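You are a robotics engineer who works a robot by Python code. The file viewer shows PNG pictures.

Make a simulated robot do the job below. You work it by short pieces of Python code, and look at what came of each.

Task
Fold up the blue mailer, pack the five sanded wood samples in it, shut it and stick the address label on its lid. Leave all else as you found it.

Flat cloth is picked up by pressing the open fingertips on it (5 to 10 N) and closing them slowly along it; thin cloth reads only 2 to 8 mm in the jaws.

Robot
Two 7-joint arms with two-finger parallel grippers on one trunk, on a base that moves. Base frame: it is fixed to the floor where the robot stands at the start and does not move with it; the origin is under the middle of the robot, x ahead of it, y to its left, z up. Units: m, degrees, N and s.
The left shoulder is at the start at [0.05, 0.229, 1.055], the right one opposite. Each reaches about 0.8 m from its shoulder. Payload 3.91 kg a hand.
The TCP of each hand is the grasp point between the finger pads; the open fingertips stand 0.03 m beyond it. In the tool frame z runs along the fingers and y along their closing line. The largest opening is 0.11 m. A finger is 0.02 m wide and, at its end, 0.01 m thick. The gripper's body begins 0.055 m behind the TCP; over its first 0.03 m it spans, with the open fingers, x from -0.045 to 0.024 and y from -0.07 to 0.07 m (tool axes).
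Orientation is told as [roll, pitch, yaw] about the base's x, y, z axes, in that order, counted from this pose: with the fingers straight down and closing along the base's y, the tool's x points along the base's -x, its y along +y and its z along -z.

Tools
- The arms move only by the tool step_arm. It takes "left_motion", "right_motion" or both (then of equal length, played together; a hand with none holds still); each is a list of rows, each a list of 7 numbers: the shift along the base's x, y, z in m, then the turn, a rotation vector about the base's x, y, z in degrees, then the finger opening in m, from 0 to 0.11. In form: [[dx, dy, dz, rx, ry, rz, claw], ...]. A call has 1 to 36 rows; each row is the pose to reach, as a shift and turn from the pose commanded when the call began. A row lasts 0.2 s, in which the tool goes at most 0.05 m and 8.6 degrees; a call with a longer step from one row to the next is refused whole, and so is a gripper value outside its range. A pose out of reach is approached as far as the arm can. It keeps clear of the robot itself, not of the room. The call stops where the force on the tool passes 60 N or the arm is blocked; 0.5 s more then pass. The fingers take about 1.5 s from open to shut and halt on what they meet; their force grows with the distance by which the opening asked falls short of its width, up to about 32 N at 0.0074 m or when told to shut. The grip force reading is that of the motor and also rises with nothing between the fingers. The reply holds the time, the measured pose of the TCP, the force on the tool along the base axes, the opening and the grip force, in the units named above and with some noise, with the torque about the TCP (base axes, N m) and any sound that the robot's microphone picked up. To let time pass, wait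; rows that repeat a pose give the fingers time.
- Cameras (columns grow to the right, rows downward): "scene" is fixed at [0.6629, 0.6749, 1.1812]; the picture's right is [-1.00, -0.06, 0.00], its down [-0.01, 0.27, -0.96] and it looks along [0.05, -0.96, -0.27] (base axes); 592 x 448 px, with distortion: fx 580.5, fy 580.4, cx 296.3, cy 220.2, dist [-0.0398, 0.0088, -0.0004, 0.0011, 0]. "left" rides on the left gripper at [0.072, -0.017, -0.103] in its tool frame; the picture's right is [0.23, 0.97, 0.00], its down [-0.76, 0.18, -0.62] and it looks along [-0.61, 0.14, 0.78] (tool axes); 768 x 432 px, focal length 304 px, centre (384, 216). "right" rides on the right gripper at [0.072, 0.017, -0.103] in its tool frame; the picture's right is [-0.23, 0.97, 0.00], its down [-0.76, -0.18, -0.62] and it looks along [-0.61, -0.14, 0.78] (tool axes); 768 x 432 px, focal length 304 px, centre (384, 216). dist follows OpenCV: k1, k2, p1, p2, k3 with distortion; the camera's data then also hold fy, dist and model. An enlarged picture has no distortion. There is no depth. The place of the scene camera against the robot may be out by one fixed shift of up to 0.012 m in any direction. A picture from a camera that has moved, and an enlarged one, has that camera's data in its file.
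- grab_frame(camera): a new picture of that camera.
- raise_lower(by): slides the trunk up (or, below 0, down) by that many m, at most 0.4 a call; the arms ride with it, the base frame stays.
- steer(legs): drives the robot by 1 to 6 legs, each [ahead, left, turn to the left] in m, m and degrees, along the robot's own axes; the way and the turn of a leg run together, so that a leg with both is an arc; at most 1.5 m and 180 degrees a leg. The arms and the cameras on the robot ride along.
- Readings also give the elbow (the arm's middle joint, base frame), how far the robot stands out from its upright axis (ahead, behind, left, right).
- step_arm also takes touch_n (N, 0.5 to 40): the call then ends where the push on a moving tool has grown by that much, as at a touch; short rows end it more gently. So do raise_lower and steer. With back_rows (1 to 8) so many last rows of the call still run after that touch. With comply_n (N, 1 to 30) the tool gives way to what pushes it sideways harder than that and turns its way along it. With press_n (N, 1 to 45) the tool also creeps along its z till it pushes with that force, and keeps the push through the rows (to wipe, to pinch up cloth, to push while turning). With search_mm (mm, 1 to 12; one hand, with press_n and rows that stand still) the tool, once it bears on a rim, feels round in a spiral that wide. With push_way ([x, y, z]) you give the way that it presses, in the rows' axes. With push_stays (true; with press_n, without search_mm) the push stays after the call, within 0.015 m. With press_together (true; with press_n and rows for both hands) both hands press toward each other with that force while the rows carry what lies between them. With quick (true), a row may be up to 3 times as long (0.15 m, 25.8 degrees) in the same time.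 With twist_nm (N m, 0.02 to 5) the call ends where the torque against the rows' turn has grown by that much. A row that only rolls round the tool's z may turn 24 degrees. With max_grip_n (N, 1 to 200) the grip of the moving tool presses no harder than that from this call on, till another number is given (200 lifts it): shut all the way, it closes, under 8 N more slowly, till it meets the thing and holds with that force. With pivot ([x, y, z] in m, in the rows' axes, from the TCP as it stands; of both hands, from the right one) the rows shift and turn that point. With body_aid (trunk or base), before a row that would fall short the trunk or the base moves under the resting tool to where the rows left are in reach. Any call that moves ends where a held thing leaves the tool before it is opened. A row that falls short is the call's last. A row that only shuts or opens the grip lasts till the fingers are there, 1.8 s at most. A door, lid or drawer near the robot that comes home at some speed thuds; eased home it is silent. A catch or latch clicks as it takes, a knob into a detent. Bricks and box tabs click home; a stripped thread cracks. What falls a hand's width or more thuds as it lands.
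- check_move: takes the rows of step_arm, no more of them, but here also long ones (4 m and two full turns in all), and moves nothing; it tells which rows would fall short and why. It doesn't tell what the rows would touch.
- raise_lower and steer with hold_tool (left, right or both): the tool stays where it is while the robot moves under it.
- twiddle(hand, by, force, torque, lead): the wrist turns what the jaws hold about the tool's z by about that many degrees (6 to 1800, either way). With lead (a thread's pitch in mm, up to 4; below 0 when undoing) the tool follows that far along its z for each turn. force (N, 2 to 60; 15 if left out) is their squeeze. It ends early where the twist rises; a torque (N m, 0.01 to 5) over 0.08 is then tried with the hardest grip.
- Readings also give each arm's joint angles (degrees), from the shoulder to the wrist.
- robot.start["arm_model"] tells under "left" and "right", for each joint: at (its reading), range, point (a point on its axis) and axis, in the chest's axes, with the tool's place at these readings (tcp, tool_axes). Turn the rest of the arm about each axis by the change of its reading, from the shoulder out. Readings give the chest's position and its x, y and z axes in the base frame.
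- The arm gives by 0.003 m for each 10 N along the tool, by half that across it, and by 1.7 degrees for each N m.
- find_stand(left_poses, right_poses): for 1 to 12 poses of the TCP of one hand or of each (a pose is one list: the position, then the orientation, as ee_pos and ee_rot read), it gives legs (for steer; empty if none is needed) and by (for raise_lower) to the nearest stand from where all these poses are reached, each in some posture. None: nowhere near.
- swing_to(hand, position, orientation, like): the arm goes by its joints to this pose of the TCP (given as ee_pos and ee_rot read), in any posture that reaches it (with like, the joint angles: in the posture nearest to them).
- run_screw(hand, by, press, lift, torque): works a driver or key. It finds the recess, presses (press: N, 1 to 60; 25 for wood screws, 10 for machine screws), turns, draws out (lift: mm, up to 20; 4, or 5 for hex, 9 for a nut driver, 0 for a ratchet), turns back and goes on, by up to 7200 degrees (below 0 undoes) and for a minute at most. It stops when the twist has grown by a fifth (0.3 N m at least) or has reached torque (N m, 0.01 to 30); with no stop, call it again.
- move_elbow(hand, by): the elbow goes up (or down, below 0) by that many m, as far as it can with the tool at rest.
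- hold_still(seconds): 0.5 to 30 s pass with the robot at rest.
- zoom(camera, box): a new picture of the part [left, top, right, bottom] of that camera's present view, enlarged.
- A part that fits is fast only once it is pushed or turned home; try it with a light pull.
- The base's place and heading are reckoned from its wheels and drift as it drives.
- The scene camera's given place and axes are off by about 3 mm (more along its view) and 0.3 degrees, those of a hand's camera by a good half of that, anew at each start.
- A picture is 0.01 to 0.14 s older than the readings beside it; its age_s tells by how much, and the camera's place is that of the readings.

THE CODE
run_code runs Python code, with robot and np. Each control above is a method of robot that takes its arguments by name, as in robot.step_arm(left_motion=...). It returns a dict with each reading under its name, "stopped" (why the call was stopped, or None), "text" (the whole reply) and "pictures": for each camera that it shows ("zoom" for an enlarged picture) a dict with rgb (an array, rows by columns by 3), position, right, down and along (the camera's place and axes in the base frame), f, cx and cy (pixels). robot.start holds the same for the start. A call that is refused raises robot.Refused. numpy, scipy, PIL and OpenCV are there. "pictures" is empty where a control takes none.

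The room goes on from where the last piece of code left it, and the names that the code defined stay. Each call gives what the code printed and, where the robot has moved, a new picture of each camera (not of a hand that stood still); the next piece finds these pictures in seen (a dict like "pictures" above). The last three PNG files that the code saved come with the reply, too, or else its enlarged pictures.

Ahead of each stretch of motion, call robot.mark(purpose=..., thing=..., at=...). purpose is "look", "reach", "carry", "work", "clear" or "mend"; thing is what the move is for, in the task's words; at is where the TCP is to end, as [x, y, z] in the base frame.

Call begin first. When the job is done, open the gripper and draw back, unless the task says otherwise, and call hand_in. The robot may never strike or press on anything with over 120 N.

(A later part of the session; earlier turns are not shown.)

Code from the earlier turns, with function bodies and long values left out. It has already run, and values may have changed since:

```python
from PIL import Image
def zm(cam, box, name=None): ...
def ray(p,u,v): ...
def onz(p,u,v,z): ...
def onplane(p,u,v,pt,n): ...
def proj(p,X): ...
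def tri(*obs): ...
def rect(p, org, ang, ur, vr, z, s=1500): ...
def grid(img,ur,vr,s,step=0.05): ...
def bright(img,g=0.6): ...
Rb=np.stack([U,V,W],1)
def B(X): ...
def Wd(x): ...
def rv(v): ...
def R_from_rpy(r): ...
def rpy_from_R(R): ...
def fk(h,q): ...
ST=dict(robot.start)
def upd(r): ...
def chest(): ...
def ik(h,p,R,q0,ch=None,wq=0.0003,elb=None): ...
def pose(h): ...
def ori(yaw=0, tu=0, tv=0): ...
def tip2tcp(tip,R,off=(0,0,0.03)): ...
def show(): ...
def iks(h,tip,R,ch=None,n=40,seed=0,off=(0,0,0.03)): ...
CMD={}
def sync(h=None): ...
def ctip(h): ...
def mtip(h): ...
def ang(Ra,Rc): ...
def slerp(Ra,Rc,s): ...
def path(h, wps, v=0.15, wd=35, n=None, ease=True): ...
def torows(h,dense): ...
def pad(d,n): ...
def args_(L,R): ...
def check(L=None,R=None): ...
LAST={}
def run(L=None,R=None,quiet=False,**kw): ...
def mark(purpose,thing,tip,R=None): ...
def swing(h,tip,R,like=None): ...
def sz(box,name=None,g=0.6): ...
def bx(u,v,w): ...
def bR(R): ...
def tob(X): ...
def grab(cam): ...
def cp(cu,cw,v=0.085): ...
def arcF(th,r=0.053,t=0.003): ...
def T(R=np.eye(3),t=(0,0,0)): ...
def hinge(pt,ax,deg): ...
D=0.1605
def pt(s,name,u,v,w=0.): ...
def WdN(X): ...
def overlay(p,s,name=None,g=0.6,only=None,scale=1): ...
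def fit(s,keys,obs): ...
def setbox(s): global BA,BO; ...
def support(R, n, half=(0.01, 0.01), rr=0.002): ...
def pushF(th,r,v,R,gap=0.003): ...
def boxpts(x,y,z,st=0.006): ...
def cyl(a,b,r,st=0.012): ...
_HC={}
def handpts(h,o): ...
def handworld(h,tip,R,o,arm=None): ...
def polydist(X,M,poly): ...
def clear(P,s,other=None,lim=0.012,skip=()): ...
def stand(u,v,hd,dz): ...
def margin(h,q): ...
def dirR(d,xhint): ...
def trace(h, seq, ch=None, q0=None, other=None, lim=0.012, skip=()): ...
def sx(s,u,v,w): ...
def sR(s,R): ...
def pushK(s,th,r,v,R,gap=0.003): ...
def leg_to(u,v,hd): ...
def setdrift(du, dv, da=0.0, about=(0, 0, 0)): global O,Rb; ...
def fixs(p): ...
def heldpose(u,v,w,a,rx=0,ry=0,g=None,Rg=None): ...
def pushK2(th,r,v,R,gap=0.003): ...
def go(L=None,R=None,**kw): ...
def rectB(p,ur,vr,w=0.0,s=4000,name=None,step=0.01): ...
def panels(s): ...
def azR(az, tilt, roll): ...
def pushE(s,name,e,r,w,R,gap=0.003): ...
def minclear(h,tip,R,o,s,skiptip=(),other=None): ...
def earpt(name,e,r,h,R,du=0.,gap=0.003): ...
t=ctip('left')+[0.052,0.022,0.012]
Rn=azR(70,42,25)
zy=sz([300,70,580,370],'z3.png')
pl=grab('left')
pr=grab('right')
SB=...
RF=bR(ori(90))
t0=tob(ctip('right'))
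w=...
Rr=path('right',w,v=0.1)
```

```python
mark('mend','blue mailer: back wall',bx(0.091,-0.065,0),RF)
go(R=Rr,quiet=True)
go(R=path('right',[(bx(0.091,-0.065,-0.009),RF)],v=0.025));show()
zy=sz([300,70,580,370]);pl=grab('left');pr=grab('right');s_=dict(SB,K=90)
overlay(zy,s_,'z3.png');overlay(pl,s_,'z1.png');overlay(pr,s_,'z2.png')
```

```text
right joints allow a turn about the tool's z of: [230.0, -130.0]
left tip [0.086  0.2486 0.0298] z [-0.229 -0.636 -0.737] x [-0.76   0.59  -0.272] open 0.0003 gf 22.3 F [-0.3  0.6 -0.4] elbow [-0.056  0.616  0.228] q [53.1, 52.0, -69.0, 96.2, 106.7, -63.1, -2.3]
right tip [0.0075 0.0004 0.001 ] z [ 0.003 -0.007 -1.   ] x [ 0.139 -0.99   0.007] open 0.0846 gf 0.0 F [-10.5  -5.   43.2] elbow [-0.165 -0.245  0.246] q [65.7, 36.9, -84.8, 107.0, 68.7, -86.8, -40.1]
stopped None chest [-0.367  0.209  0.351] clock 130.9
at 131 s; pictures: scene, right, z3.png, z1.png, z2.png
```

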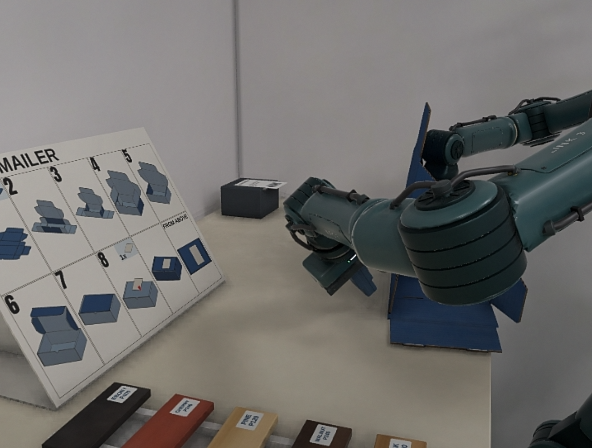

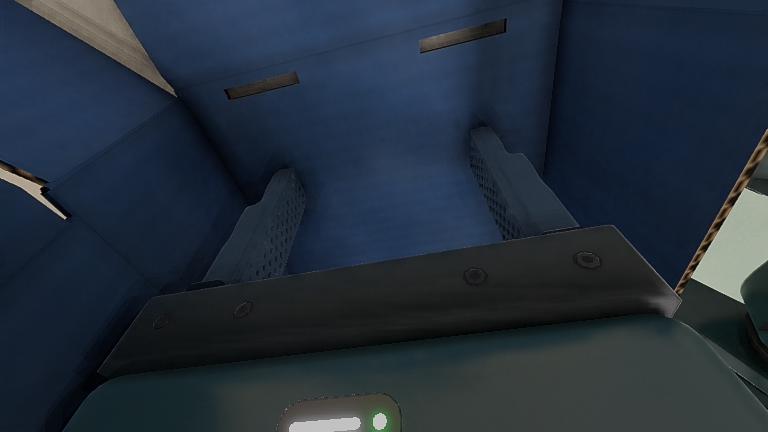

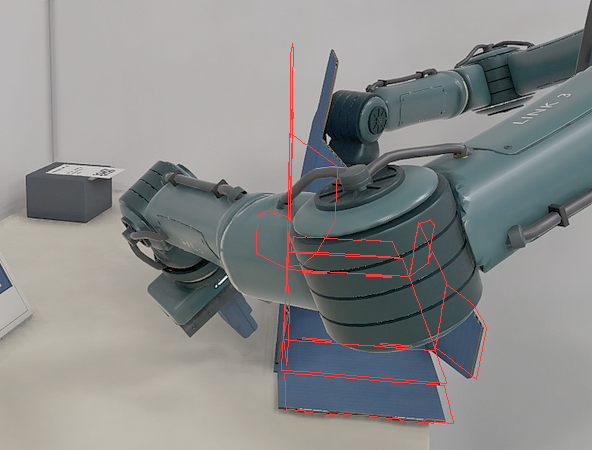

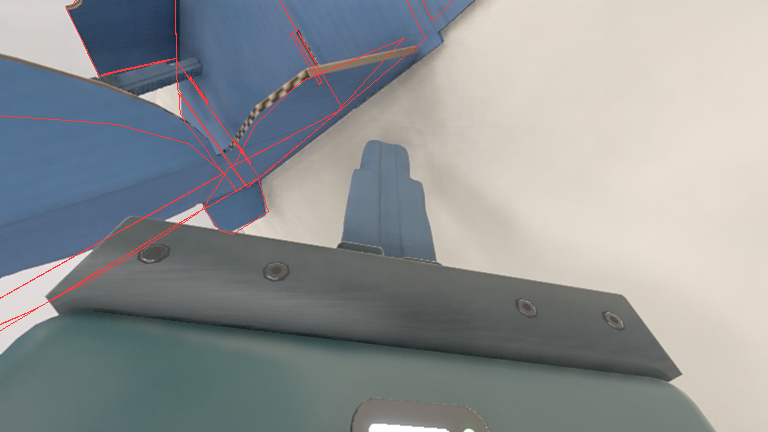

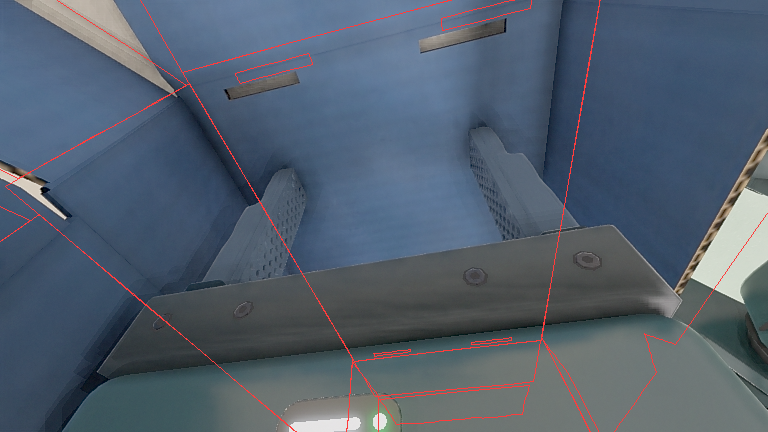

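```python
go(R=path('right',[(ctip('right')*[1,1,0]+[0,0,-0.0045] if ctip('right')[2]<-0.004 else ctip('right')+[0,0,-0.0055],)],v=0.02),quiet=True);show()
pr=grab('right');pl=grab('left');zy=sz([300,70,580,370])
SB=fit(dict(SB,K=95),['u','v','a','K','Ld','eKl','F'],[(zy,('Il',0.007,0.286),(445,420)),(zy,('Il',0.154,0.286),(279,406)),(pl,('Sl',D,0.2045),(443,41)),(pl,('K',0.239,0.119),(223,153)),(pl,('eKl',0.220,0.195),(306,69)),(pl,('eKl',0.163,0.195),(417,46)),(pr,('base',0.024,-0.1165),(506,25)),(pr,('base',0.056,-0.1165),(420,46)),(pr,('base',0.108,-0.1165),(298,77)),(pr,('base',0.140,-0.1165),(227,94)),(pr,('K',0.239,-0.119),(47,189)),(zy,('Tk',0.463,-0.097),(333,50)),(zy,('eFl',-0.058,0.195),(484,328)),(zy,('eFl',-0.002,0.195),(471,378))])
setbox(SB);overlay(zy,SB,'z3.png');overlay(pl,SB,'z1.png');overlay(pr,SB,'z2.png');print(tob(mtip('right')),tob(mtip('left')))
```

```text
left tip [0.0845 0.2497 0.0304] z [-0.228 -0.637 -0.737] x [-0.76   0.589 -0.274] open 0.0003 gf 22.3 F [0.2 0.5 0.9] elbow [-0.056  0.616  0.228] q [53.1, 52.0, -69.0, 96.2, 106.7, -63.1, -2.3]
right tip [0.0074 0.0005 0.0009] z [ 0.001 -0.005 -1.   ] x [ 0.139 -0.99   0.005] open 0.0846 gf 0.2 F [-12.1  -8.4  55.9] elbow [-0.165 -0.242  0.243] q [65.6, 36.8, -84.8, 106.8, 68.6, -86.9, -40.1]
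stopped None chest [-0.369  0.21   0.35 ] clock 131.6
{'u': -0.084, 'v': 0.0563, 'a': 7.9912, 'K': 99.9606, 'Ld': -0.3584, 'eKl': 3.6403, 'F': 84.5904} res mm [ 2.6  4.1  0.9  4.  -0.9  2.8  0.6  0.7 -1.6 -0.6  0.4  1.2  0.6 -1.9
  0.8 -1.3 -1.  -0.5 -0.7  0.1  0.7  2.   0.1 -0.5 -1.9  0.5 -0.5  3. ]
[ 0.0827 -0.0679  0.0009] [0.1937 0.1681 0.0304]
at 132 s; pictures: scene, z3.png, z1.png, z2.png
```

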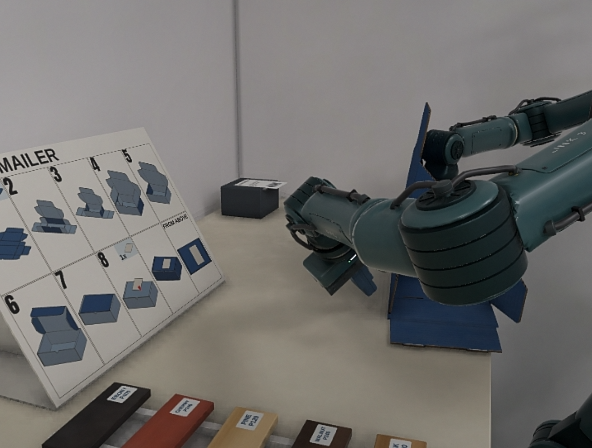

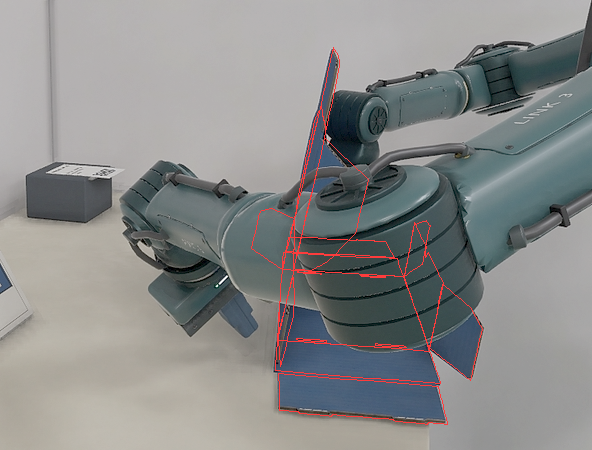

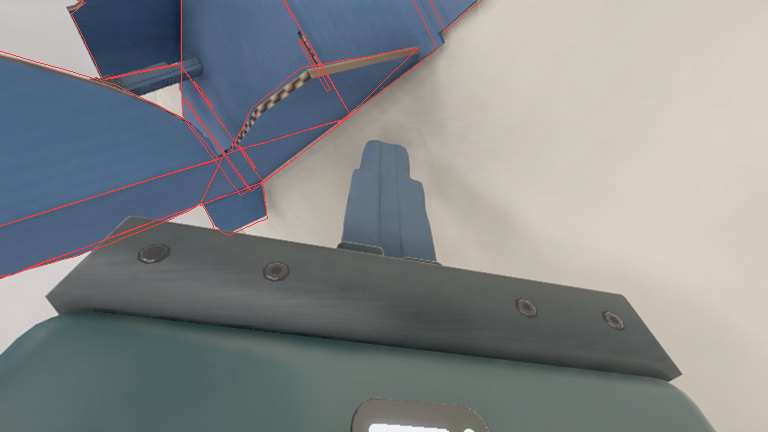

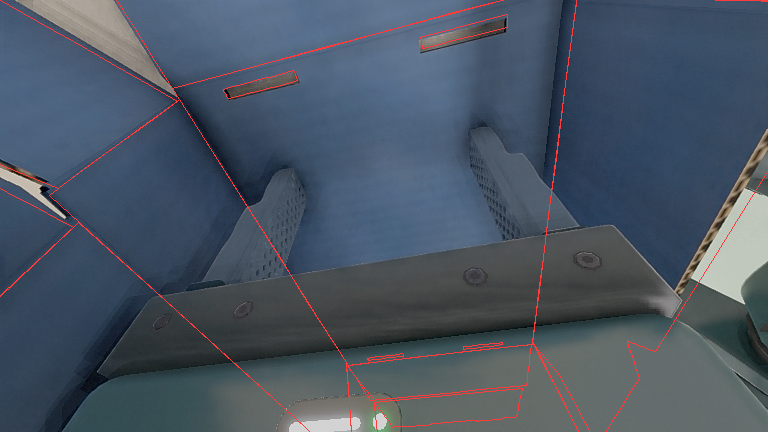

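```python
def run(L=None,R=None,quiet=False,**kw):
    r=robot.step_arm(**args_(L,R),**kw);upd(r);LAST.update(r['pictures'])
    for h,d in(('left',L),('right',R)):
        if not d: continue
        tip,Rr_,o=d[-1];p=tip-0.03*Rr_[:,2]
        CMD[h]=[p,Rr_,o];mp,mR=pose(h)
        free=np.linalg.norm(ST[h+'_force'])<2.2
        if r['stopped'] or 'press_n' in kw or 'comply_n' in kw or 'out of reach' in r['text'] or (free and (np.linalg.norm(mp-p)>0.003 or ang(mR,Rr_)>1.5)):
            print('[sync %s, off by %s]'%(h,(mp-p).round(4)));CMD[h]=[mp,mR,o]
    extra=[l for l in r['text'].split('\n') if not l.startswith(('left_','right_','clock','trunk travel','robot x','stands out','chest')) and 'joints allow' not in l]
    if extra: print(' | '.join(extra))
    return r
mp,mR=pose('right');CMD['right']=[mp+[0.003,0.002,-0.0252],mR,0.085]
t=mtip('right')*[1,1,0]+[0.001,0.001,-0.008]
Rr=path('right',[(t,RF)],v=0.03)+[(t,RF,o) for o in(0.095,0.105,0.11,0.11)]
go(R=Rr);show()
pr=grab('right');pl=grab('left');zy=sz([300,70,580,370]);s_=dict(SB,K=92)
overlay(zy,s_,'z3.png');overlay(pl,s_,'z1.png');overlay(pr,s_,'z2.png')
p,R=pose('right')
for px in[(100,376),(680,298),(152,296),(610,226)]: print((B(onplane(pr,*px,Wd(p+R[:,0]*0.024),Rb@R[:,0]))-p)@R)
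```

```text
left tip [0.0864 0.2484 0.0296] z [-0.231 -0.635 -0.737] x [-0.762  0.589 -0.269] open 0.0003 gf 22.3 F [-0.6 -0.1  0.5] elbow [-0.052  0.615  0.233] q [53.2, 52.1, -69.0, 96.3, 106.7, -63.2, -2.1]
right tip [0.0069 0.0015 0.0006] z [ 0.    -0.003 -1.   ] x [ 0.134 -0.991  0.003] open 0.1088 gf 0.0 F [ 2.1 -1.7 18.5] elbow [-0.168 -0.243  0.241] q [65.6, 37.2, -84.5, 107.4, 68.7, -86.8, -39.8]
stopped None chest [-0.364  0.209  0.349] clock 133.7
[ 0.024  -0.0526 -0.0767]
[ 0.024   0.0522 -0.0755]
[ 0.024  -0.0541 -0.0572]
[ 0.024   0.0515 -0.0583]
at 134 s; pictures: scene, right, z3.png, z1.png, z2.png
```

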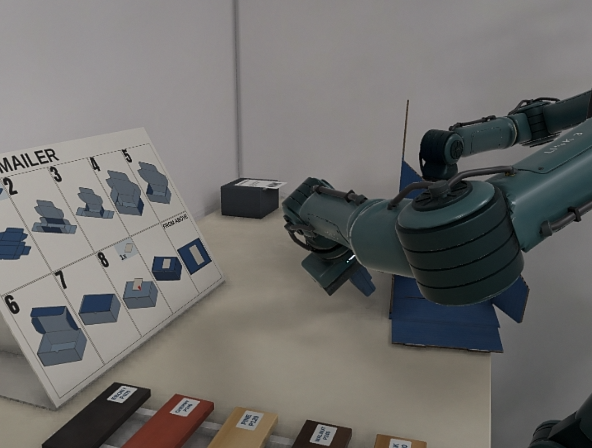

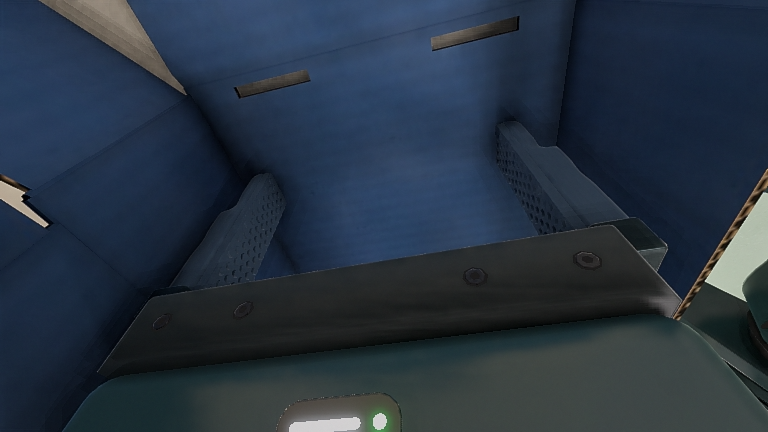

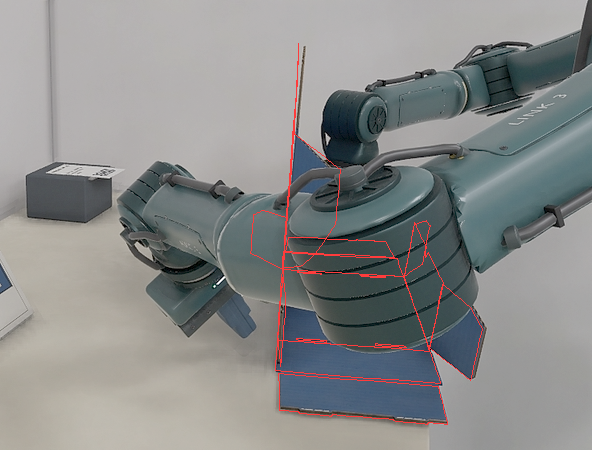

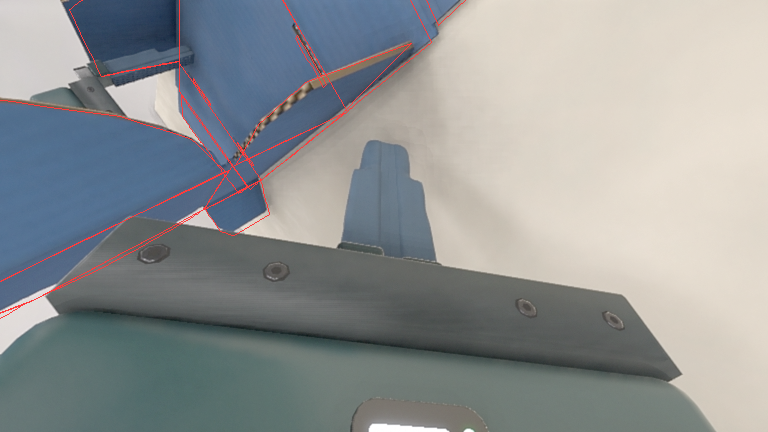

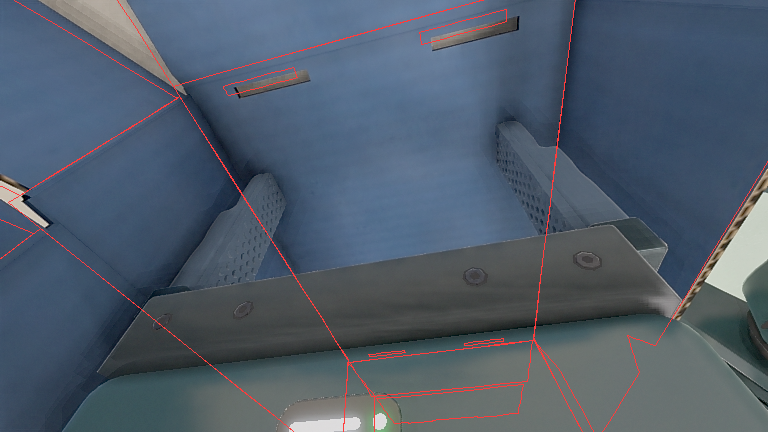

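```python
def handpts(h,o):
    key=(h,round(o,3),2)
    if key in _HC: return _HC[key]
    k=o/2;sg=-1 if h=='left' else 1;P={}
    P['tip']=np.concatenate([boxpts((-.01,.01),(s*k,s*(k+.01)),(.005,.03),.004) for s in(1,-1)])
    P['fing']=np.concatenate([boxpts((-.01,.01),(s*k,s*(k+.015)),(-.036,.005),.005) for s in(1,-1)])
    P['brk']=np.concatenate([boxpts((-.013,.013),(s*k,s*(k+.017)),(-.056,-.036)) for s in(1,-1)])
    P['body']=np.concatenate([boxpts((-.024,.024),(-.054,.054),(-.10,-.056),.007),boxpts((-.045,-.024),(-.022,.022),(-.10,-.056))])
    P['wrist']=cyl((0,0,-.10),(0,0,-.225),.04)
    c=np.array([.082,sg*.019,-.116]);P['cam']=np.concatenate([c+boxpts((-.019,.019),(-.019,.019),(-.019,.019),.009),cyl((.035,sg*.01,-.135),c,.006)])
    _HC[key]=P;return P
SB.update(u=-0.0862,v=0.058,K=92.5);setbox(SB)
specK=[(-5,.064,.016,62,42,25),(20,.064,.018,66,42,35),(45,.063,.026,77,42,40),(70,.062,.028,97,44,40),(90,.06,.026,112,45,40),(110,.06,.024,130,42,38),(132,.06,.023,143,37,32),(155,.06,.023,148,36,28)]
wK=[];seq=[]
for e_,r,h,az,tl,ro in specK:
    R=azR(az,tl,ro);wK.append((earpt('eKl',e_,r,h,R,-0.001),R));seq.append((e_,wK[-1][0],R,0,dict(SB,eKl=e_)))
oth=handworld('right',mtip('right'),CMD['right'][1],0.11)
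trace('left',seq,lim=0.012,other=oth)
mark('work','blue mailer: back left ear',*wK[2])
r=go(path('left',wK[:3],v=0.05,wd=30),touch_n=6);show()
pl=grab('left');overlay(pl,dict(SB,eKl=45),'z1.png')
```

```text
-5 q [ 51  55 -70 100 105 -61  -4] m43  elb [-0.07  0.63  0.23] tip-eKl:0 tip-table:10 fing-eKl:3
20 q [ 48  58 -70 109 101 -55  -5] m35  elb [-0.08  0.64  0.24] tip-eKl:0 tip-Sl:8 tip-table:12 fing-eKl:7
45 q [ 45  62 -71 121  86 -46  12] m23  elb [-0.1   0.66  0.24] tip-eKl:0 fing-eKl:10
70 q [ 29  60 -61 133  50 -45  53] m11  elb [-0.13  0.66  0.2 ] tip-eKl:0 fing-eKl:11
90 q [ 18  50 -57 137  24 -57  75] m7  elb [-0.15  0.63  0.15] tip-eKl:0 fing-eKl:12
110 q [ 15  33 -58 136   6 -79  91] m8  elb [-0.16  0.56  0.09] tip-eKl:0 fing-eKl:10
132 q [ 16  19 -57 129  -1 -95 102] m14  elb [-0.16  0.49  0.07] tip-eKl:0 fing-eKl:9
155 q [ 18  13 -55 124  -3 -97 107] m17  elb [-0.15  0.45  0.06] tip-eKl:0 fing-eKl:9
[sync left, off by [-0.0023 -0.0051 -0.0024]]
left tip [0.0105 0.2375 0.0237] z [-0.078 -0.669 -0.74 ] x [-0.726  0.547 -0.418] open 0.0003 gf 22.2 F [ 0.8 -0.7  1.1] elbow [-0.091  0.656  0.24 ] q [46.8, 61.4, -73.0, 119.8, 87.5, -45.3, 12.3]
right tip [0.007  0.0015 0.0006] z [ 0.002 -0.003 -1.   ] x [ 0.134 -0.991  0.003] open 0.1088 gf 0.1 F [ 2.9 -2.3 18.1] elbow [-0.168 -0.243  0.241] q [65.6, 37.3, -84.5, 107.4, 68.7, -86.8, -39.8]
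stopped None chest [-0.364  0.209  0.349] clock 137.9
at 138 s; pictures: scene, left, z1.png
```

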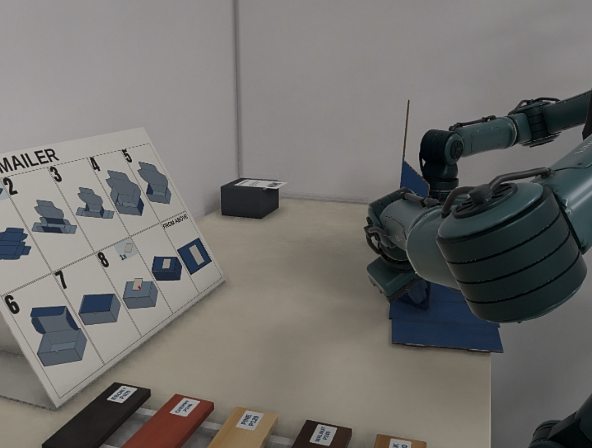

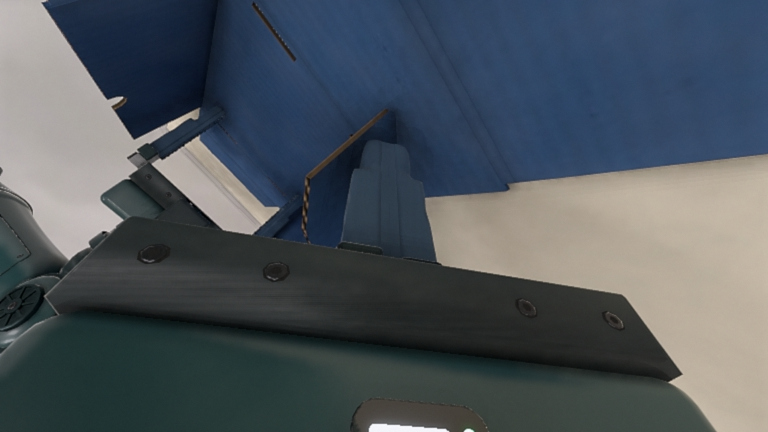

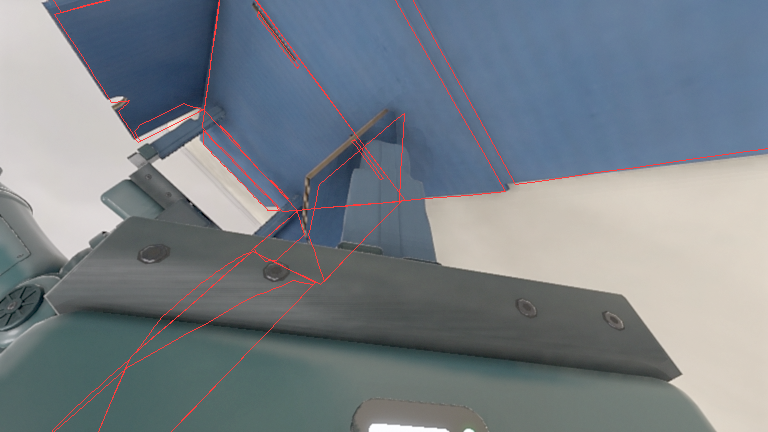

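```python
def partclear(h,tip,R,o,s,names,skip=(),other=None):
    P=handworld(h,tip,R,o);PN=panels(s);best=(1,'')
    for k in('fing','brk','body','cam','wrist'):
        for n in names:
            if k=='fing' and n in skip: continue
            d=polydist(P[k][::3],*PN[n]).min()
            if d<best[0]: best=(d,k+'-'+n)
    return best
for e_,r,h in [(70,.06,.026),(90,.06,.026),(110,.06,.026),(132,.06,.026),(155,.06,.026)]:
    s=dict(SB,K=92,eKl=e_);res=[]
    for az in (85,100,115,130):
        for tilt in(28,35,42):
            for roll in(0,20,40,60):
                R=azR(az,tilt,roll);b=partclear('left',earpt('eKl',e_,r,h,R,-0.001),R,0,s,('K','Ld','wl','eKl','eFl','F','Sl','Il'),('eKl','Sl'))
                res.append((round(b[0]*1000),az,tilt,roll))
    res.sort(reverse=True);print(e_,res[:12])
```

```text
70 [(24, 130, 42, 40), (22, 115, 42, 60), (22, 100, 42, 40), (20, 130, 42, 0), (20, 115, 42, 40), (20, 85, 42, 40), (19, 100, 42, 60), (17, 130, 42, 60), (17, 130, 35, 40), (17, 115, 42, 0), (16, 85, 42, 60), (14, 100, 42, 0)]
90 [(19, 115, 42, 60), (18, 130, 42, 60), (18, 130, 42, 20), (17, 130, 35, 60), (15, 115, 42, 40), (14, 130, 42, 40), (14, 130, 35, 20), (14, 100, 42, 20), (11, 100, 42, 60), (10, 115, 42, 20), (9, 130, 42, 0), (9, 115, 35, 60)]
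110 [(17, 130, 42, 40), (16, 130, 35, 40), (12, 130, 42, 60), (12, 130, 42, 0), (11, 130, 42, 20), (11, 130, 35, 60), (11, 130, 35, 0), (10, 115, 42, 40), (9, 115, 42, 60), (9, 115, 42, 20), (8, 130, 28, 40), (4, 130, 28, 0)]
132 [(18, 130, 42, 20), (14, 130, 42, 40), (13, 130, 35, 20), (12, 130, 42, 0), (8, 130, 35, 40), (8, 130, 28, 20), (7, 130, 35, 0), (7, 130, 28, 0), (6, 130, 42, 60), (6, 130, 28, 60), (5, 130, 35, 60), (2, 130, 28, 40)]
155 [(9, 130, 42, 20), (9, 130, 42, 0), (9, 130, 35, 0), (9, 130, 28, 0), (4, 130, 42, 60), (4, 130, 35, 20), (3, 130, 35, 60), (2, 130, 42, 40), (2, 130, 28, 20), (1, 130, 28, 60), (1, 115, 42, 60), (0, 130, 35, 40)]
at 138 s; pictures: none, as the robot has not moved
```

```python
specK2=[(68,.062,.027,98,42,40),(88,.06,.026,116,42,40),(108,.06,.026,129,40,37),(130,.06,.026,135,39,24),(153,.06,.026,140,38,15)]
wK2=[];seq=[]
for e_,r,h,az,tl,ro in specK2:
    R=azR(az,tl,ro);wK2.append((earpt('eKl',e_,r,h,R,-0.001),R));seq.append((e_,wK2[-1][0],R,0,dict(SB,eKl=e_)))
trace('left',seq,lim=0.012,other=oth)
mark('work','blue mailer: back left ear',*wK2[-1])
r=go(path('left',wK2[:3],v=0.06,wd=30));show()
pl=grab('left');overlay(pl,dict(SB,eKl=108),'z1.png')
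```

```text
68 q [ 32  60 -63 133  49 -47  56] m11  elb [-0.12  0.66  0.21] tip-eKl:0 fing-eKl:10
88 q [ 22  48 -60 137  23 -64  81] m6  elb [-0.13  0.62  0.15] tip-eKl:0 fing-eKl:10
108 q [ 20  35 -60 136  10 -81  95] m7  elb [-0.14  0.56  0.1 ] tip-eKl:0 fing-eKl:9
130 q [ 18  25 -58 132   5 -88 107] m12  elb [-0.15  0.51  0.08] tip-eKl:0 fing-eKl:10
153 q [ 18  17 -55 126   1 -92 115] m17  elb [-0.15  0.48  0.07] tip-eKl:0 fing-eKl:9
left tip [-0.0071  0.1811  0.0262] z [ 0.472 -0.438 -0.765] x [-0.881 -0.273 -0.388] open 0.0003 gf 21.7 F [-0.7  0.6  0.1] elbow [-0.115  0.572  0.123] q [26.2, 37.6, -66.7, 136.3, 10.7, -79.7, 100.5]
right tip [0.0069 0.0015 0.0006] z [ 0.002 -0.003 -1.   ] x [ 0.134 -0.991  0.003] open 0.1088 gf 0.1 F [ 2.3 -1.  18.3] elbow [-0.168 -0.243  0.241] q [65.6, 37.3, -84.5, 107.4, 68.7, -86.8, -39.8]
stopped None chest [-0.364  0.209  0.349] clock 141.3
at 141 s; pictures: scene, left, z1.png
```

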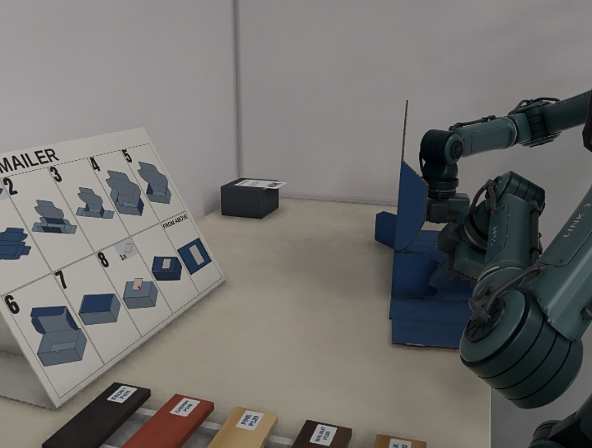

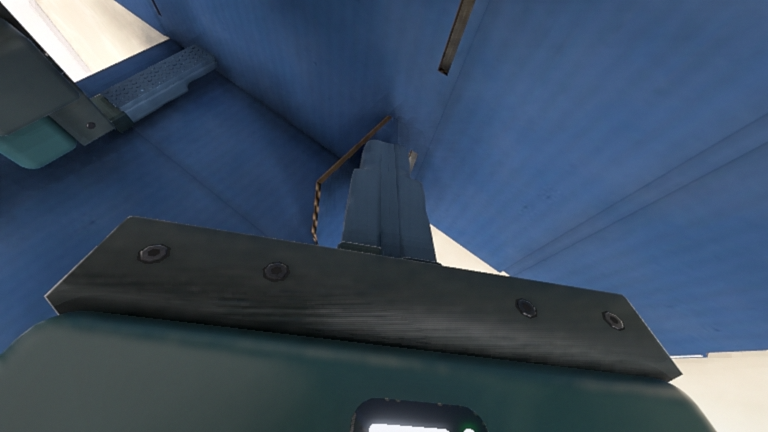

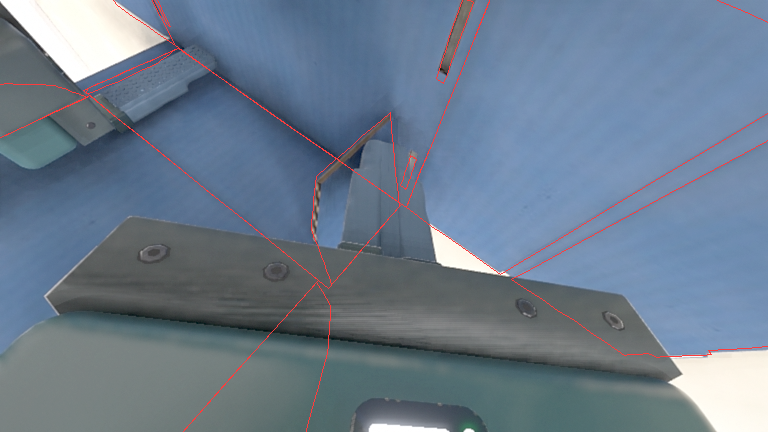

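```python
wK2[-1]=(earpt('eKl',156,.06,.026,wK2[-1][1],-0.001),wK2[-1][1])
r=go(path('left',wK2[3:],v=0.05,wd=25));show()
upd(robot.hold_still(seconds=3))
pl=grab('left');overlay(pl,dict(SB,eKl=155),'z1.png')
Rn=azR(112,42,38);wb=[wK2[3],wK2[2],wK2[1],(earpt('eKl',66,.062,.028,Rn,-0.001),Rn)]
mark('clear','blue mailer: back left ear',*wb[-1])
go(path('left',wb,v=0.07,wd=30));show()
pl=grab('left');overlay(pl,dict(SB,eKl=85),'z2.png')
```

```text
left tip [0.0244 0.1398 0.0268] z [ 0.522 -0.322 -0.79 ] x [-0.685 -0.71  -0.163] open 0.0003 gf 22.2 F [-1.1 -0.3 -0.2] elbow [-0.122  0.488  0.084] q [23.8, 20.4, -59.7, 125.7, 5.0, -91.5, 121.0]
right tip [0.0069 0.0015 0.0006] z [ 0.002 -0.003 -1.   ] x [ 0.134 -0.991  0.003] open 0.1088 gf 0.0 F [ 3.6 -0.5 19.7] elbow [-0.168 -0.243  0.241] q [65.7, 37.3, -84.5, 107.5, 68.8, -86.9, -39.8]
stopped None chest [-0.364  0.208  0.35 ] clock 143.1
left tip [0.0053 0.2249 0.0287] z [ 0.339 -0.574 -0.745] x [-0.91   0.002 -0.415] open 0.0003 gf 22.6 F [-0.3  1.   0. ] elbow [-0.118  0.647  0.199] q [31.2, 57.4, -65.7, 136.4, 30.7, -54.1, 81.8]
right tip [0.0068 0.0015 0.0006] z [ 0.002 -0.003 -1.   ] x [ 0.134 -0.991  0.003] open 0.1089 gf 0.0 F [ 3.  -1.2 19.2] elbow [-0.168 -0.243  0.241] q [65.7, 37.3, -84.5, 107.5, 68.8, -86.9, -39.7]
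stopped None chest [-0.364  0.209  0.35 ] clock 148.7
at 149 s; pictures: scene, left, z1.png, z2.png
```

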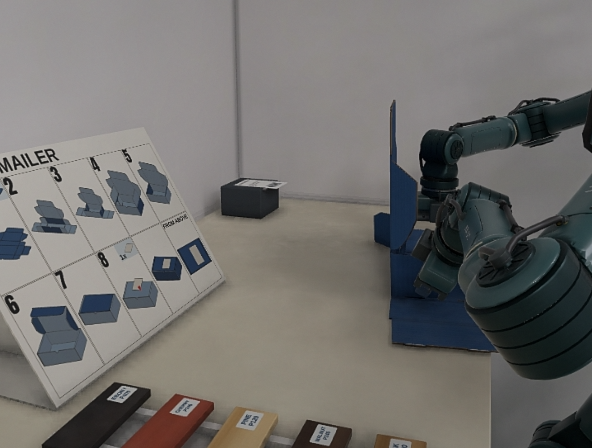

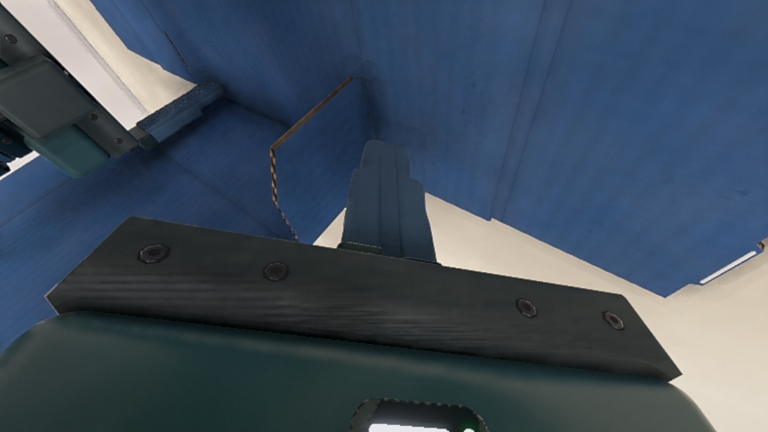

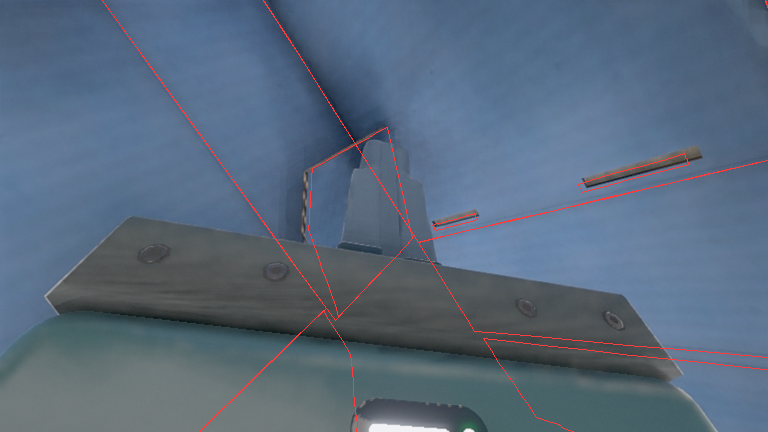

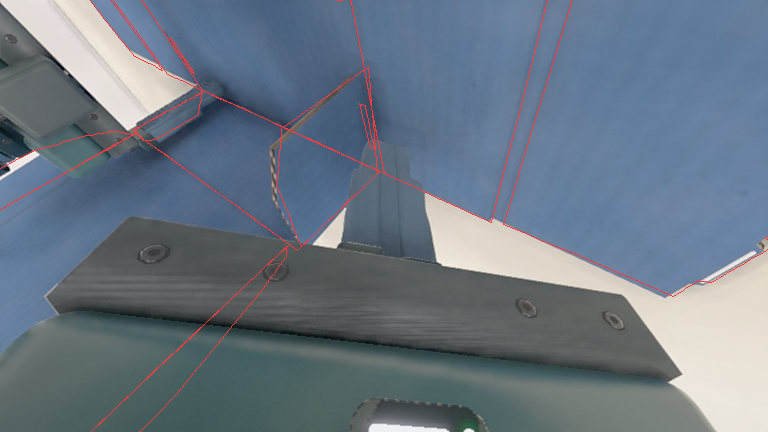

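```python
SB.update(eKl=87,K=88,F=85.5,eFl=-22,eFr=-25)
c,Rc=chest();oth=handworld('right',mtip('right'),CMD['right'][1],0.11)
specF=[(-32,.062,.018,118,36,0),(0,.063,.016,116,36,0),(25,.063,.018,108,35,0),(55,.062,.026,98,32,0),(90,.06,.026,88,30,0),(122,.06,.026,80,26,0),(156,.06,.026,70,20,0)]
for dz in(0.0,0.11):
    seq=[]
    for e_,r,h,az,tl,ro in specF:
        R=azR(az,tl,ro);seq.append((e_,earpt('eFl',e_,r,h,R,-0.002),R,0,dict(SB,eFl=e_)))
    print(dz);trace('left',seq,(c+[0,0,dz],Rc),lim=0.015,other=oth)
print(ST['trunk travel left (down, up)'])
```

```text
0.0
-32 q [  4  36 -76 143 -12 -82 129] m1 ERR 0.039 3 elb [-0.21  0.58  0.09] tip-eFl:0 fing-eFl:0
0 q [ 19  51 -81 143   1 -66 136] m1 ERR 0.044 2 elb [-0.15  0.63  0.15] tip-eFl:0 fing-eFl:2
25 q [ 38  58 -86 143  23 -57 128] m1 ERR 0.026 3 elb [-0.11  0.65  0.21] tip-eFl:0 tip-Sl:12 fing-eFl:4
55 q [ 48  57 -85 143  38 -61 117] m1 ERR 0.001 0 elb [-0.08  0.64  0.23] tip-eFl:0 fing-eFl:5
90 q [ 55  50 -85 134  52 -61 103] m9  elb [-0.05  0.6   0.23] tip-eFl:0 fing-eFl:7
122 q [ 60  40 -85 126  60 -65  95] m17  elb [-0.02  0.56  0.23] tip-eFl:0 fing-eFl:6 fing-eKl:11 body-wl:6 wrist-wl:7
156 q [ 64  29 -88 122  65 -73  91] m22  elb [0.01 0.5  0.23] tip-eFl:0 fing-eFl:3 fore-wl:14
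0.11
-32 q [-11  40 -65 131 -14 -59 124] m12  elb [-0.27  0.61  0.21] tip-eFl:0 fing-eFl:0
0 q [ -8  48 -63 132  -6 -54 123] m12  elb [-0.24  0.64  0.24] tip-eFl:0 fing-eFl:2
25 q [  2  51 -64 130   9 -50 114] m13  elb [-0.2   0.64  0.25] tip-eFl:0 tip-Sl:12 fing-eFl:4
55 q [ 15  50 -67 127  27 -53  99] m17  elb [-0.16  0.63  0.26] tip-eFl:0 fing-eFl:5
90 q [ 25  44 -69 120  40 -57  86] m24  elb [-0.12  0.6   0.25] tip-eFl:0 fing-eFl:7
122 q [ 32  35 -72 113  46 -64  79] m30  elb [-0.09  0.55  0.24] tip-eFl:0 fing-eFl:6 fing-eKl:11 body-wl:6 wrist-wl:7
156 q [ 37  27 -76 109  47 -73  75] m34  elb [-0.07  0.51  0.23] tip-eFl:0 fing-eFl:3
[-0.371, 0.132]
at 149 s; pictures: none, as the robot has not moved
```

```python
specF=[(-34,.062,.018,118,36,0),(0,.063,.016,116,36,0),(25,.063,.018,110,35,0),(55,.062,.026,102,32,0),(90,.06,.026,97,27,0),(122,.06,.026,95,22,0),(157,.06,.026,84,16,0)]
wF=[];seq=[]
for e_,r,h,az,tl,ro in specF:
    R=azR(az,tl,ro);wF.append((earpt('eFl',e_,r,h,R,-0.002),R));seq.append((e_,wF[-1][0],R,0,dict(SB,eFl=e_)))
mark('reach','blue mailer: front left ear',*wF[0])
off=ctip('right')-mtip('right')
r=upd(robot.raise_lower(by=0.11,hold_tool='both'));sync('left');show()
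trace('left',seq,lim=0.015,other=oth)
pre=[(bx(0.05,0.215,0.03),azR(114,40,20)),(bx(-0.03,0.225,0.024),wF[0][1]),(bx(-0.058,0.2,0.02),)]
Ll=path('left',pre+wF[:1],v=0.1)
trace('left',[(i,t,R,o,SB) for i,(t,R,o) in enumerate(Ll)],lim=0.01)
```

```text
left tip [0.0043 0.2238 0.0274] z [ 0.339 -0.574 -0.745] x [-0.91   0.002 -0.415] open 0.0003 gf 21.9 F [ 0.   0.  -0.3] elbow [-0.139  0.63   0.269] q [22.2, 51.8, -71.2, 119.6, 17.4, -39.4, 81.7]
right tip [0.0068 0.0015 0.0005] z [ 0.    -0.003 -1.   ] x [ 0.134 -0.991  0.003] open 0.109 gf 0.0 F [ 1.5 -2.2 20. ] elbow [-0.175 -0.221  0.309] q [57.2, 33.1, -91.3, 95.0, 60.1, -74.2, -43.1]
stopped None chest [-0.365  0.21   0.459] clock 151.0
-34 q [-13  39 -63 131 -13 -59 122] m12  elb [-0.28  0.61  0.21] tip-eFl:0 fing-eFl:0
0 q [-10  46 -60 132  -6 -54 121] m11  elb [-0.25  0.64  0.23] tip-eFl:0 fing-eFl:2
25 q [ -1  49 -61 130   7 -52 113] m13  elb [-0.22  0.64  0.24] tip-eFl:0 tip-Sl:12 fing-eFl:4
55 q [ 10  48 -63 128  24 -56 102] m16  elb [-0.18  0.63  0.24] tip-eFl:0 fing-eFl:6
90 q [ 21  40 -64 121  34 -65  94] m23  elb [-0.14  0.59  0.23] tip-eFl:0 tip-eKl:10 fing-eFl:6 fing-eKl:13
122 q [ 26  31 -67 116  34 -74  95] m28  elb [-0.12  0.54  0.21] tip-eFl:0 fing-eFl:4
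157 q [ 31  23 -71 111  37 -82  88] m32  elb [-0.09  0.49  0.21] tip-eFl:0 fing-eFl:2
0 q [ 20  53 -70 121  16 -40  84] m22  elb [-0.15  0.64  0.27] 
1 q [ 16  55 -68 124  13 -40  89] m20  elb [-0.16  0.65  0.27] 
2 q [ 12  57 -67 126  10 -40  94] m17  elb [-0.17  0.66  0.28] 
3 q [  7  59 -65 128   8 -40  99] m15  elb [-0.19  0.67  0.29] 
4 q [  3  61 -63 130   5 -39 105] m13  elb [-0.2   0.68  0.29] 
5 q [ -2  60 -61 132   0 -42 111] m11  elb [-0.21  0.68  0.29] 
6 q [ -7  59 -60 134  -4 -45 116] m10  elb [-0.23  0.68  0.28] 
7 q [-12  57 -59 135  -7 -47 121] m8  elb [-0.24  0.67  0.28] 
8 q [-16  55 -58 136 -11 -49 126] m7  elb [-0.26  0.67  0.27] 
9 q [-18  52 -59 136 -14 -52 127] m8  elb [-0.27  0.66  0.26] 
10 q [-19  48 -61 135 -17 -54 126] m8  elb [-0.28  0.65  0.25] 
11 q [-17  44 -62 134 -16 -56 124] m10  elb [-0.28  0.64  0.23] tip-eFl:9
12 q [-14  41 -62 132 -14 -58 123] m11  elb [-0.28  0.62  0.22] fing-eFl:10
13 q [-13  39 -63 131 -13 -59 122] m12  elb [-0.28  0.61  0.21]
at 151 s; pictures: scene
```

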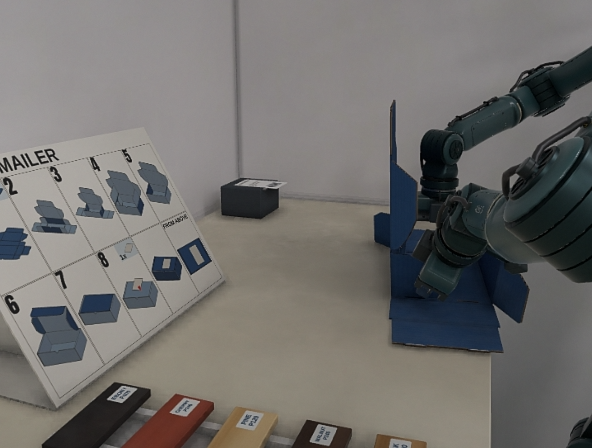

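```python
specF=[(-34,.062,.018,116,38,70),(0,.063,.016,116,38,70),(25,.063,.018,110,36,72),(55,.062,.026,102,32,78),(90,.06,.026,97,27,82),(122,.06,.026,95,22,85),(157,.06,.026,80,20,90)]
wF=[];seq=[]
for e_,r,h,az,tl,ro in specF:
    R=azR(az,tl,ro);wF.append((earpt('eFl',e_,r,h,R,-0.002),R));seq.append((e_,wF[-1][0],R,0,dict(SB,eFl=e_)))
trace('left',seq,lim=0.015,other=oth)
print([B(Wd(t-0.146*R[:,2]+0.082*R[:,0])).round(2) for t,R in wF[:2]])
pre=[(bx(0.05,0.215,0.03),azR(114,40,55)),(bx(-0.03,0.225,0.024),wF[0][1]),(bx(-0.058,0.2,0.02),)]
Ll=path('left',pre+wF[:1],v=0.1)
check(Ll+path('left',wF,v=0.2)[6:])
```

```text
-34 q [  7  46 -86 132 -19 -59  71] m12  elb [-0.2   0.62  0.23] tip-eFl:0 fing-eFl:1
0 q [ 11  51 -84 131 -13 -54  71] m12  elb [-0.18  0.64  0.25] tip-eFl:0 fing-eFl:3
25 q [ 20  53 -86 130   0 -50  61] m13  elb [-0.15  0.64  0.27] tip-eFl:0 tip-Sl:10 tip-table:14 fing-eFl:6
55 q [ 34  51 -89 128  19 -50  43] m16  elb [-0.11  0.62  0.29] tip-eFl:0 fing-eFl:9
90 q [ 44  44 -91 121  35 -54  30] m23  elb [-0.07  0.59  0.29] tip-eFl:0 tip-eKl:10 fing-eFl:9 fing-eKl:14
122 q [ 48  35 -92 116  39 -62  27] m27  elb [-0.04  0.54  0.28] tip-eFl:0 fing-eFl:4 body-wl:13
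157 q [ 53  28 -96 112  48 -62   9] m32  elb [-0.02  0.5   0.29] tip-eFl:0 fing-eFl:1
[array([-0.27,  0.32,  0.09]), array([-0.24,  0.34,  0.08])]
check: left hand would fall short: row 8, 9, 10, 11, 12, 13, 14, 15 (row 8: the arm would meet the robot's body; short by 0.013 m and 2.0 degrees; another posture of the arm reaches the last pose; with body_aid the robot looks for a place from which the rows are in reach)
at 151 s; pictures: scene
```

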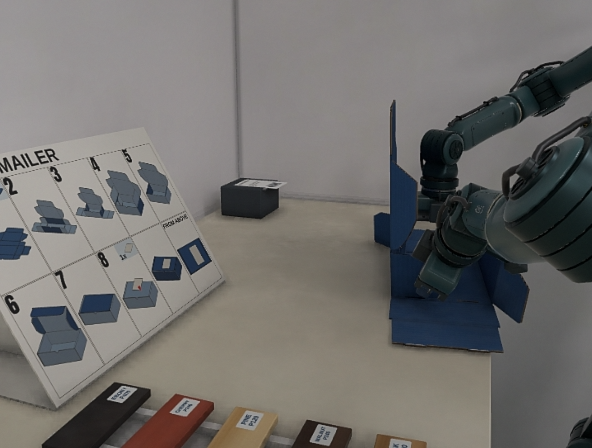

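```python
def okrows(L=None,R=None):
    t=robot.check_move(**args_(L,R))['text'];return 'OK' if 'every row is in reach' in t else t[:150]
for ro in (70,100,125):
  for az0 in (95,85):
    specF=[(-34,.064,.016,az0,42,ro),(-10,.064,.015,az0+10,42,ro),(15,.063,.016,108,40,ro),(55,.062,.026,102,32,ro*0.6+36),(90,.06,.026,97,27,90),(122,.06,.026,95,22,90),(157,.06,.026,80,20,90)]
    wF=[(earpt('eFl',e_,r,h,azR(az,tl,r_),-0.002),azR(az,tl,r_)) for e_,r,h,az,tl,r_ in specF]
    pre=[(bx(0.05,0.215,0.03),slerp(CMD['left'][1],wF[0][1],0.5)),(bx(-0.03,0.225,0.02),wF[0][1]),(bx(-0.056,0.2,0.017),)]
    Ll=path('left',pre+wF,v=0.12,wd=38);print(ro,az0,len(Ll),okrows(Ll))
```

```text
70 95 22 left hand would fall short: row 9, 10, 11, 12, 13, 14 (row 9: the arm would meet the robot's body; short by 0.023 m and 0.0 degrees; another posture o
70 85 23 left hand would fall short: row 14 (row 14: the arm would meet the robot's body; short by 0.004 m and 2.0 degrees; another posture of the arm reaches 
100 95 24 left hand would fall short: row 12, 13, 14 (row 12: the arm would meet the robot's body; short by 0.025 m and 0.0 degrees; another posture of the arm 
100 85 26 OK
125 95 28 left hand would fall short: row 15, 16, 17, 18 (row 15: the arm would meet the robot's body; short by 0.017 m and 0.0 degrees; another posture of the 
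125 85 29 left hand would fall short: row 17 (row 17: the arm would meet the robot's body; short by 0.022 m and 0.0 degrees; another posture of the arm reaches
at 151 s; pictures: scene
```

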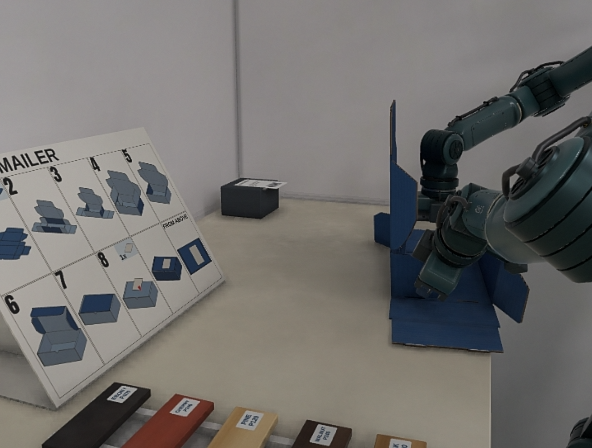

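```python
lg=leg_to(-0.39,0.205,4);print(lg)
mark('reach','blue mailer: front left ear',*wF[0])
r=upd(robot.steer(legs=[lg],hold_tool='both'));sync('left');show()
pr=grab('right');pl=grab('left');zy=sz([330,70,580,370])
overlay(zy,SB,'z3.png');overlay(pl,SB,'z1.png');overlay(pr,SB,'z2.png')
```

```text
[-0.0255, -0.0041, 15.6]
left tip [0.0049 0.223  0.0283] z [ 0.338 -0.581 -0.741] x [-0.908  0.005 -0.418] open 0.0003 gf 22.4 F [-0.5  0.6  0.3] elbow [-0.203  0.613  0.254] q [38.2, 35.9, -80.0, 105.5, 37.4, -38.9, 61.8]
right tip [0.0078 0.0004 0.0013] z [ 0.002  0.002 -1.   ] x [ 0.131 -0.991 -0.002] open 0.1091 gf 0.1 F [ 2.3 -2.  20.7] elbow [-0.141 -0.235  0.333] q [53.2, 50.7, -88.3, 103.0, 60.2, -69.8, -36.7]
stopped None chest [-0.391  0.208  0.459] clock 153.8
at 154 s; pictures: scene, z3.png, z1.png, z2.png
```

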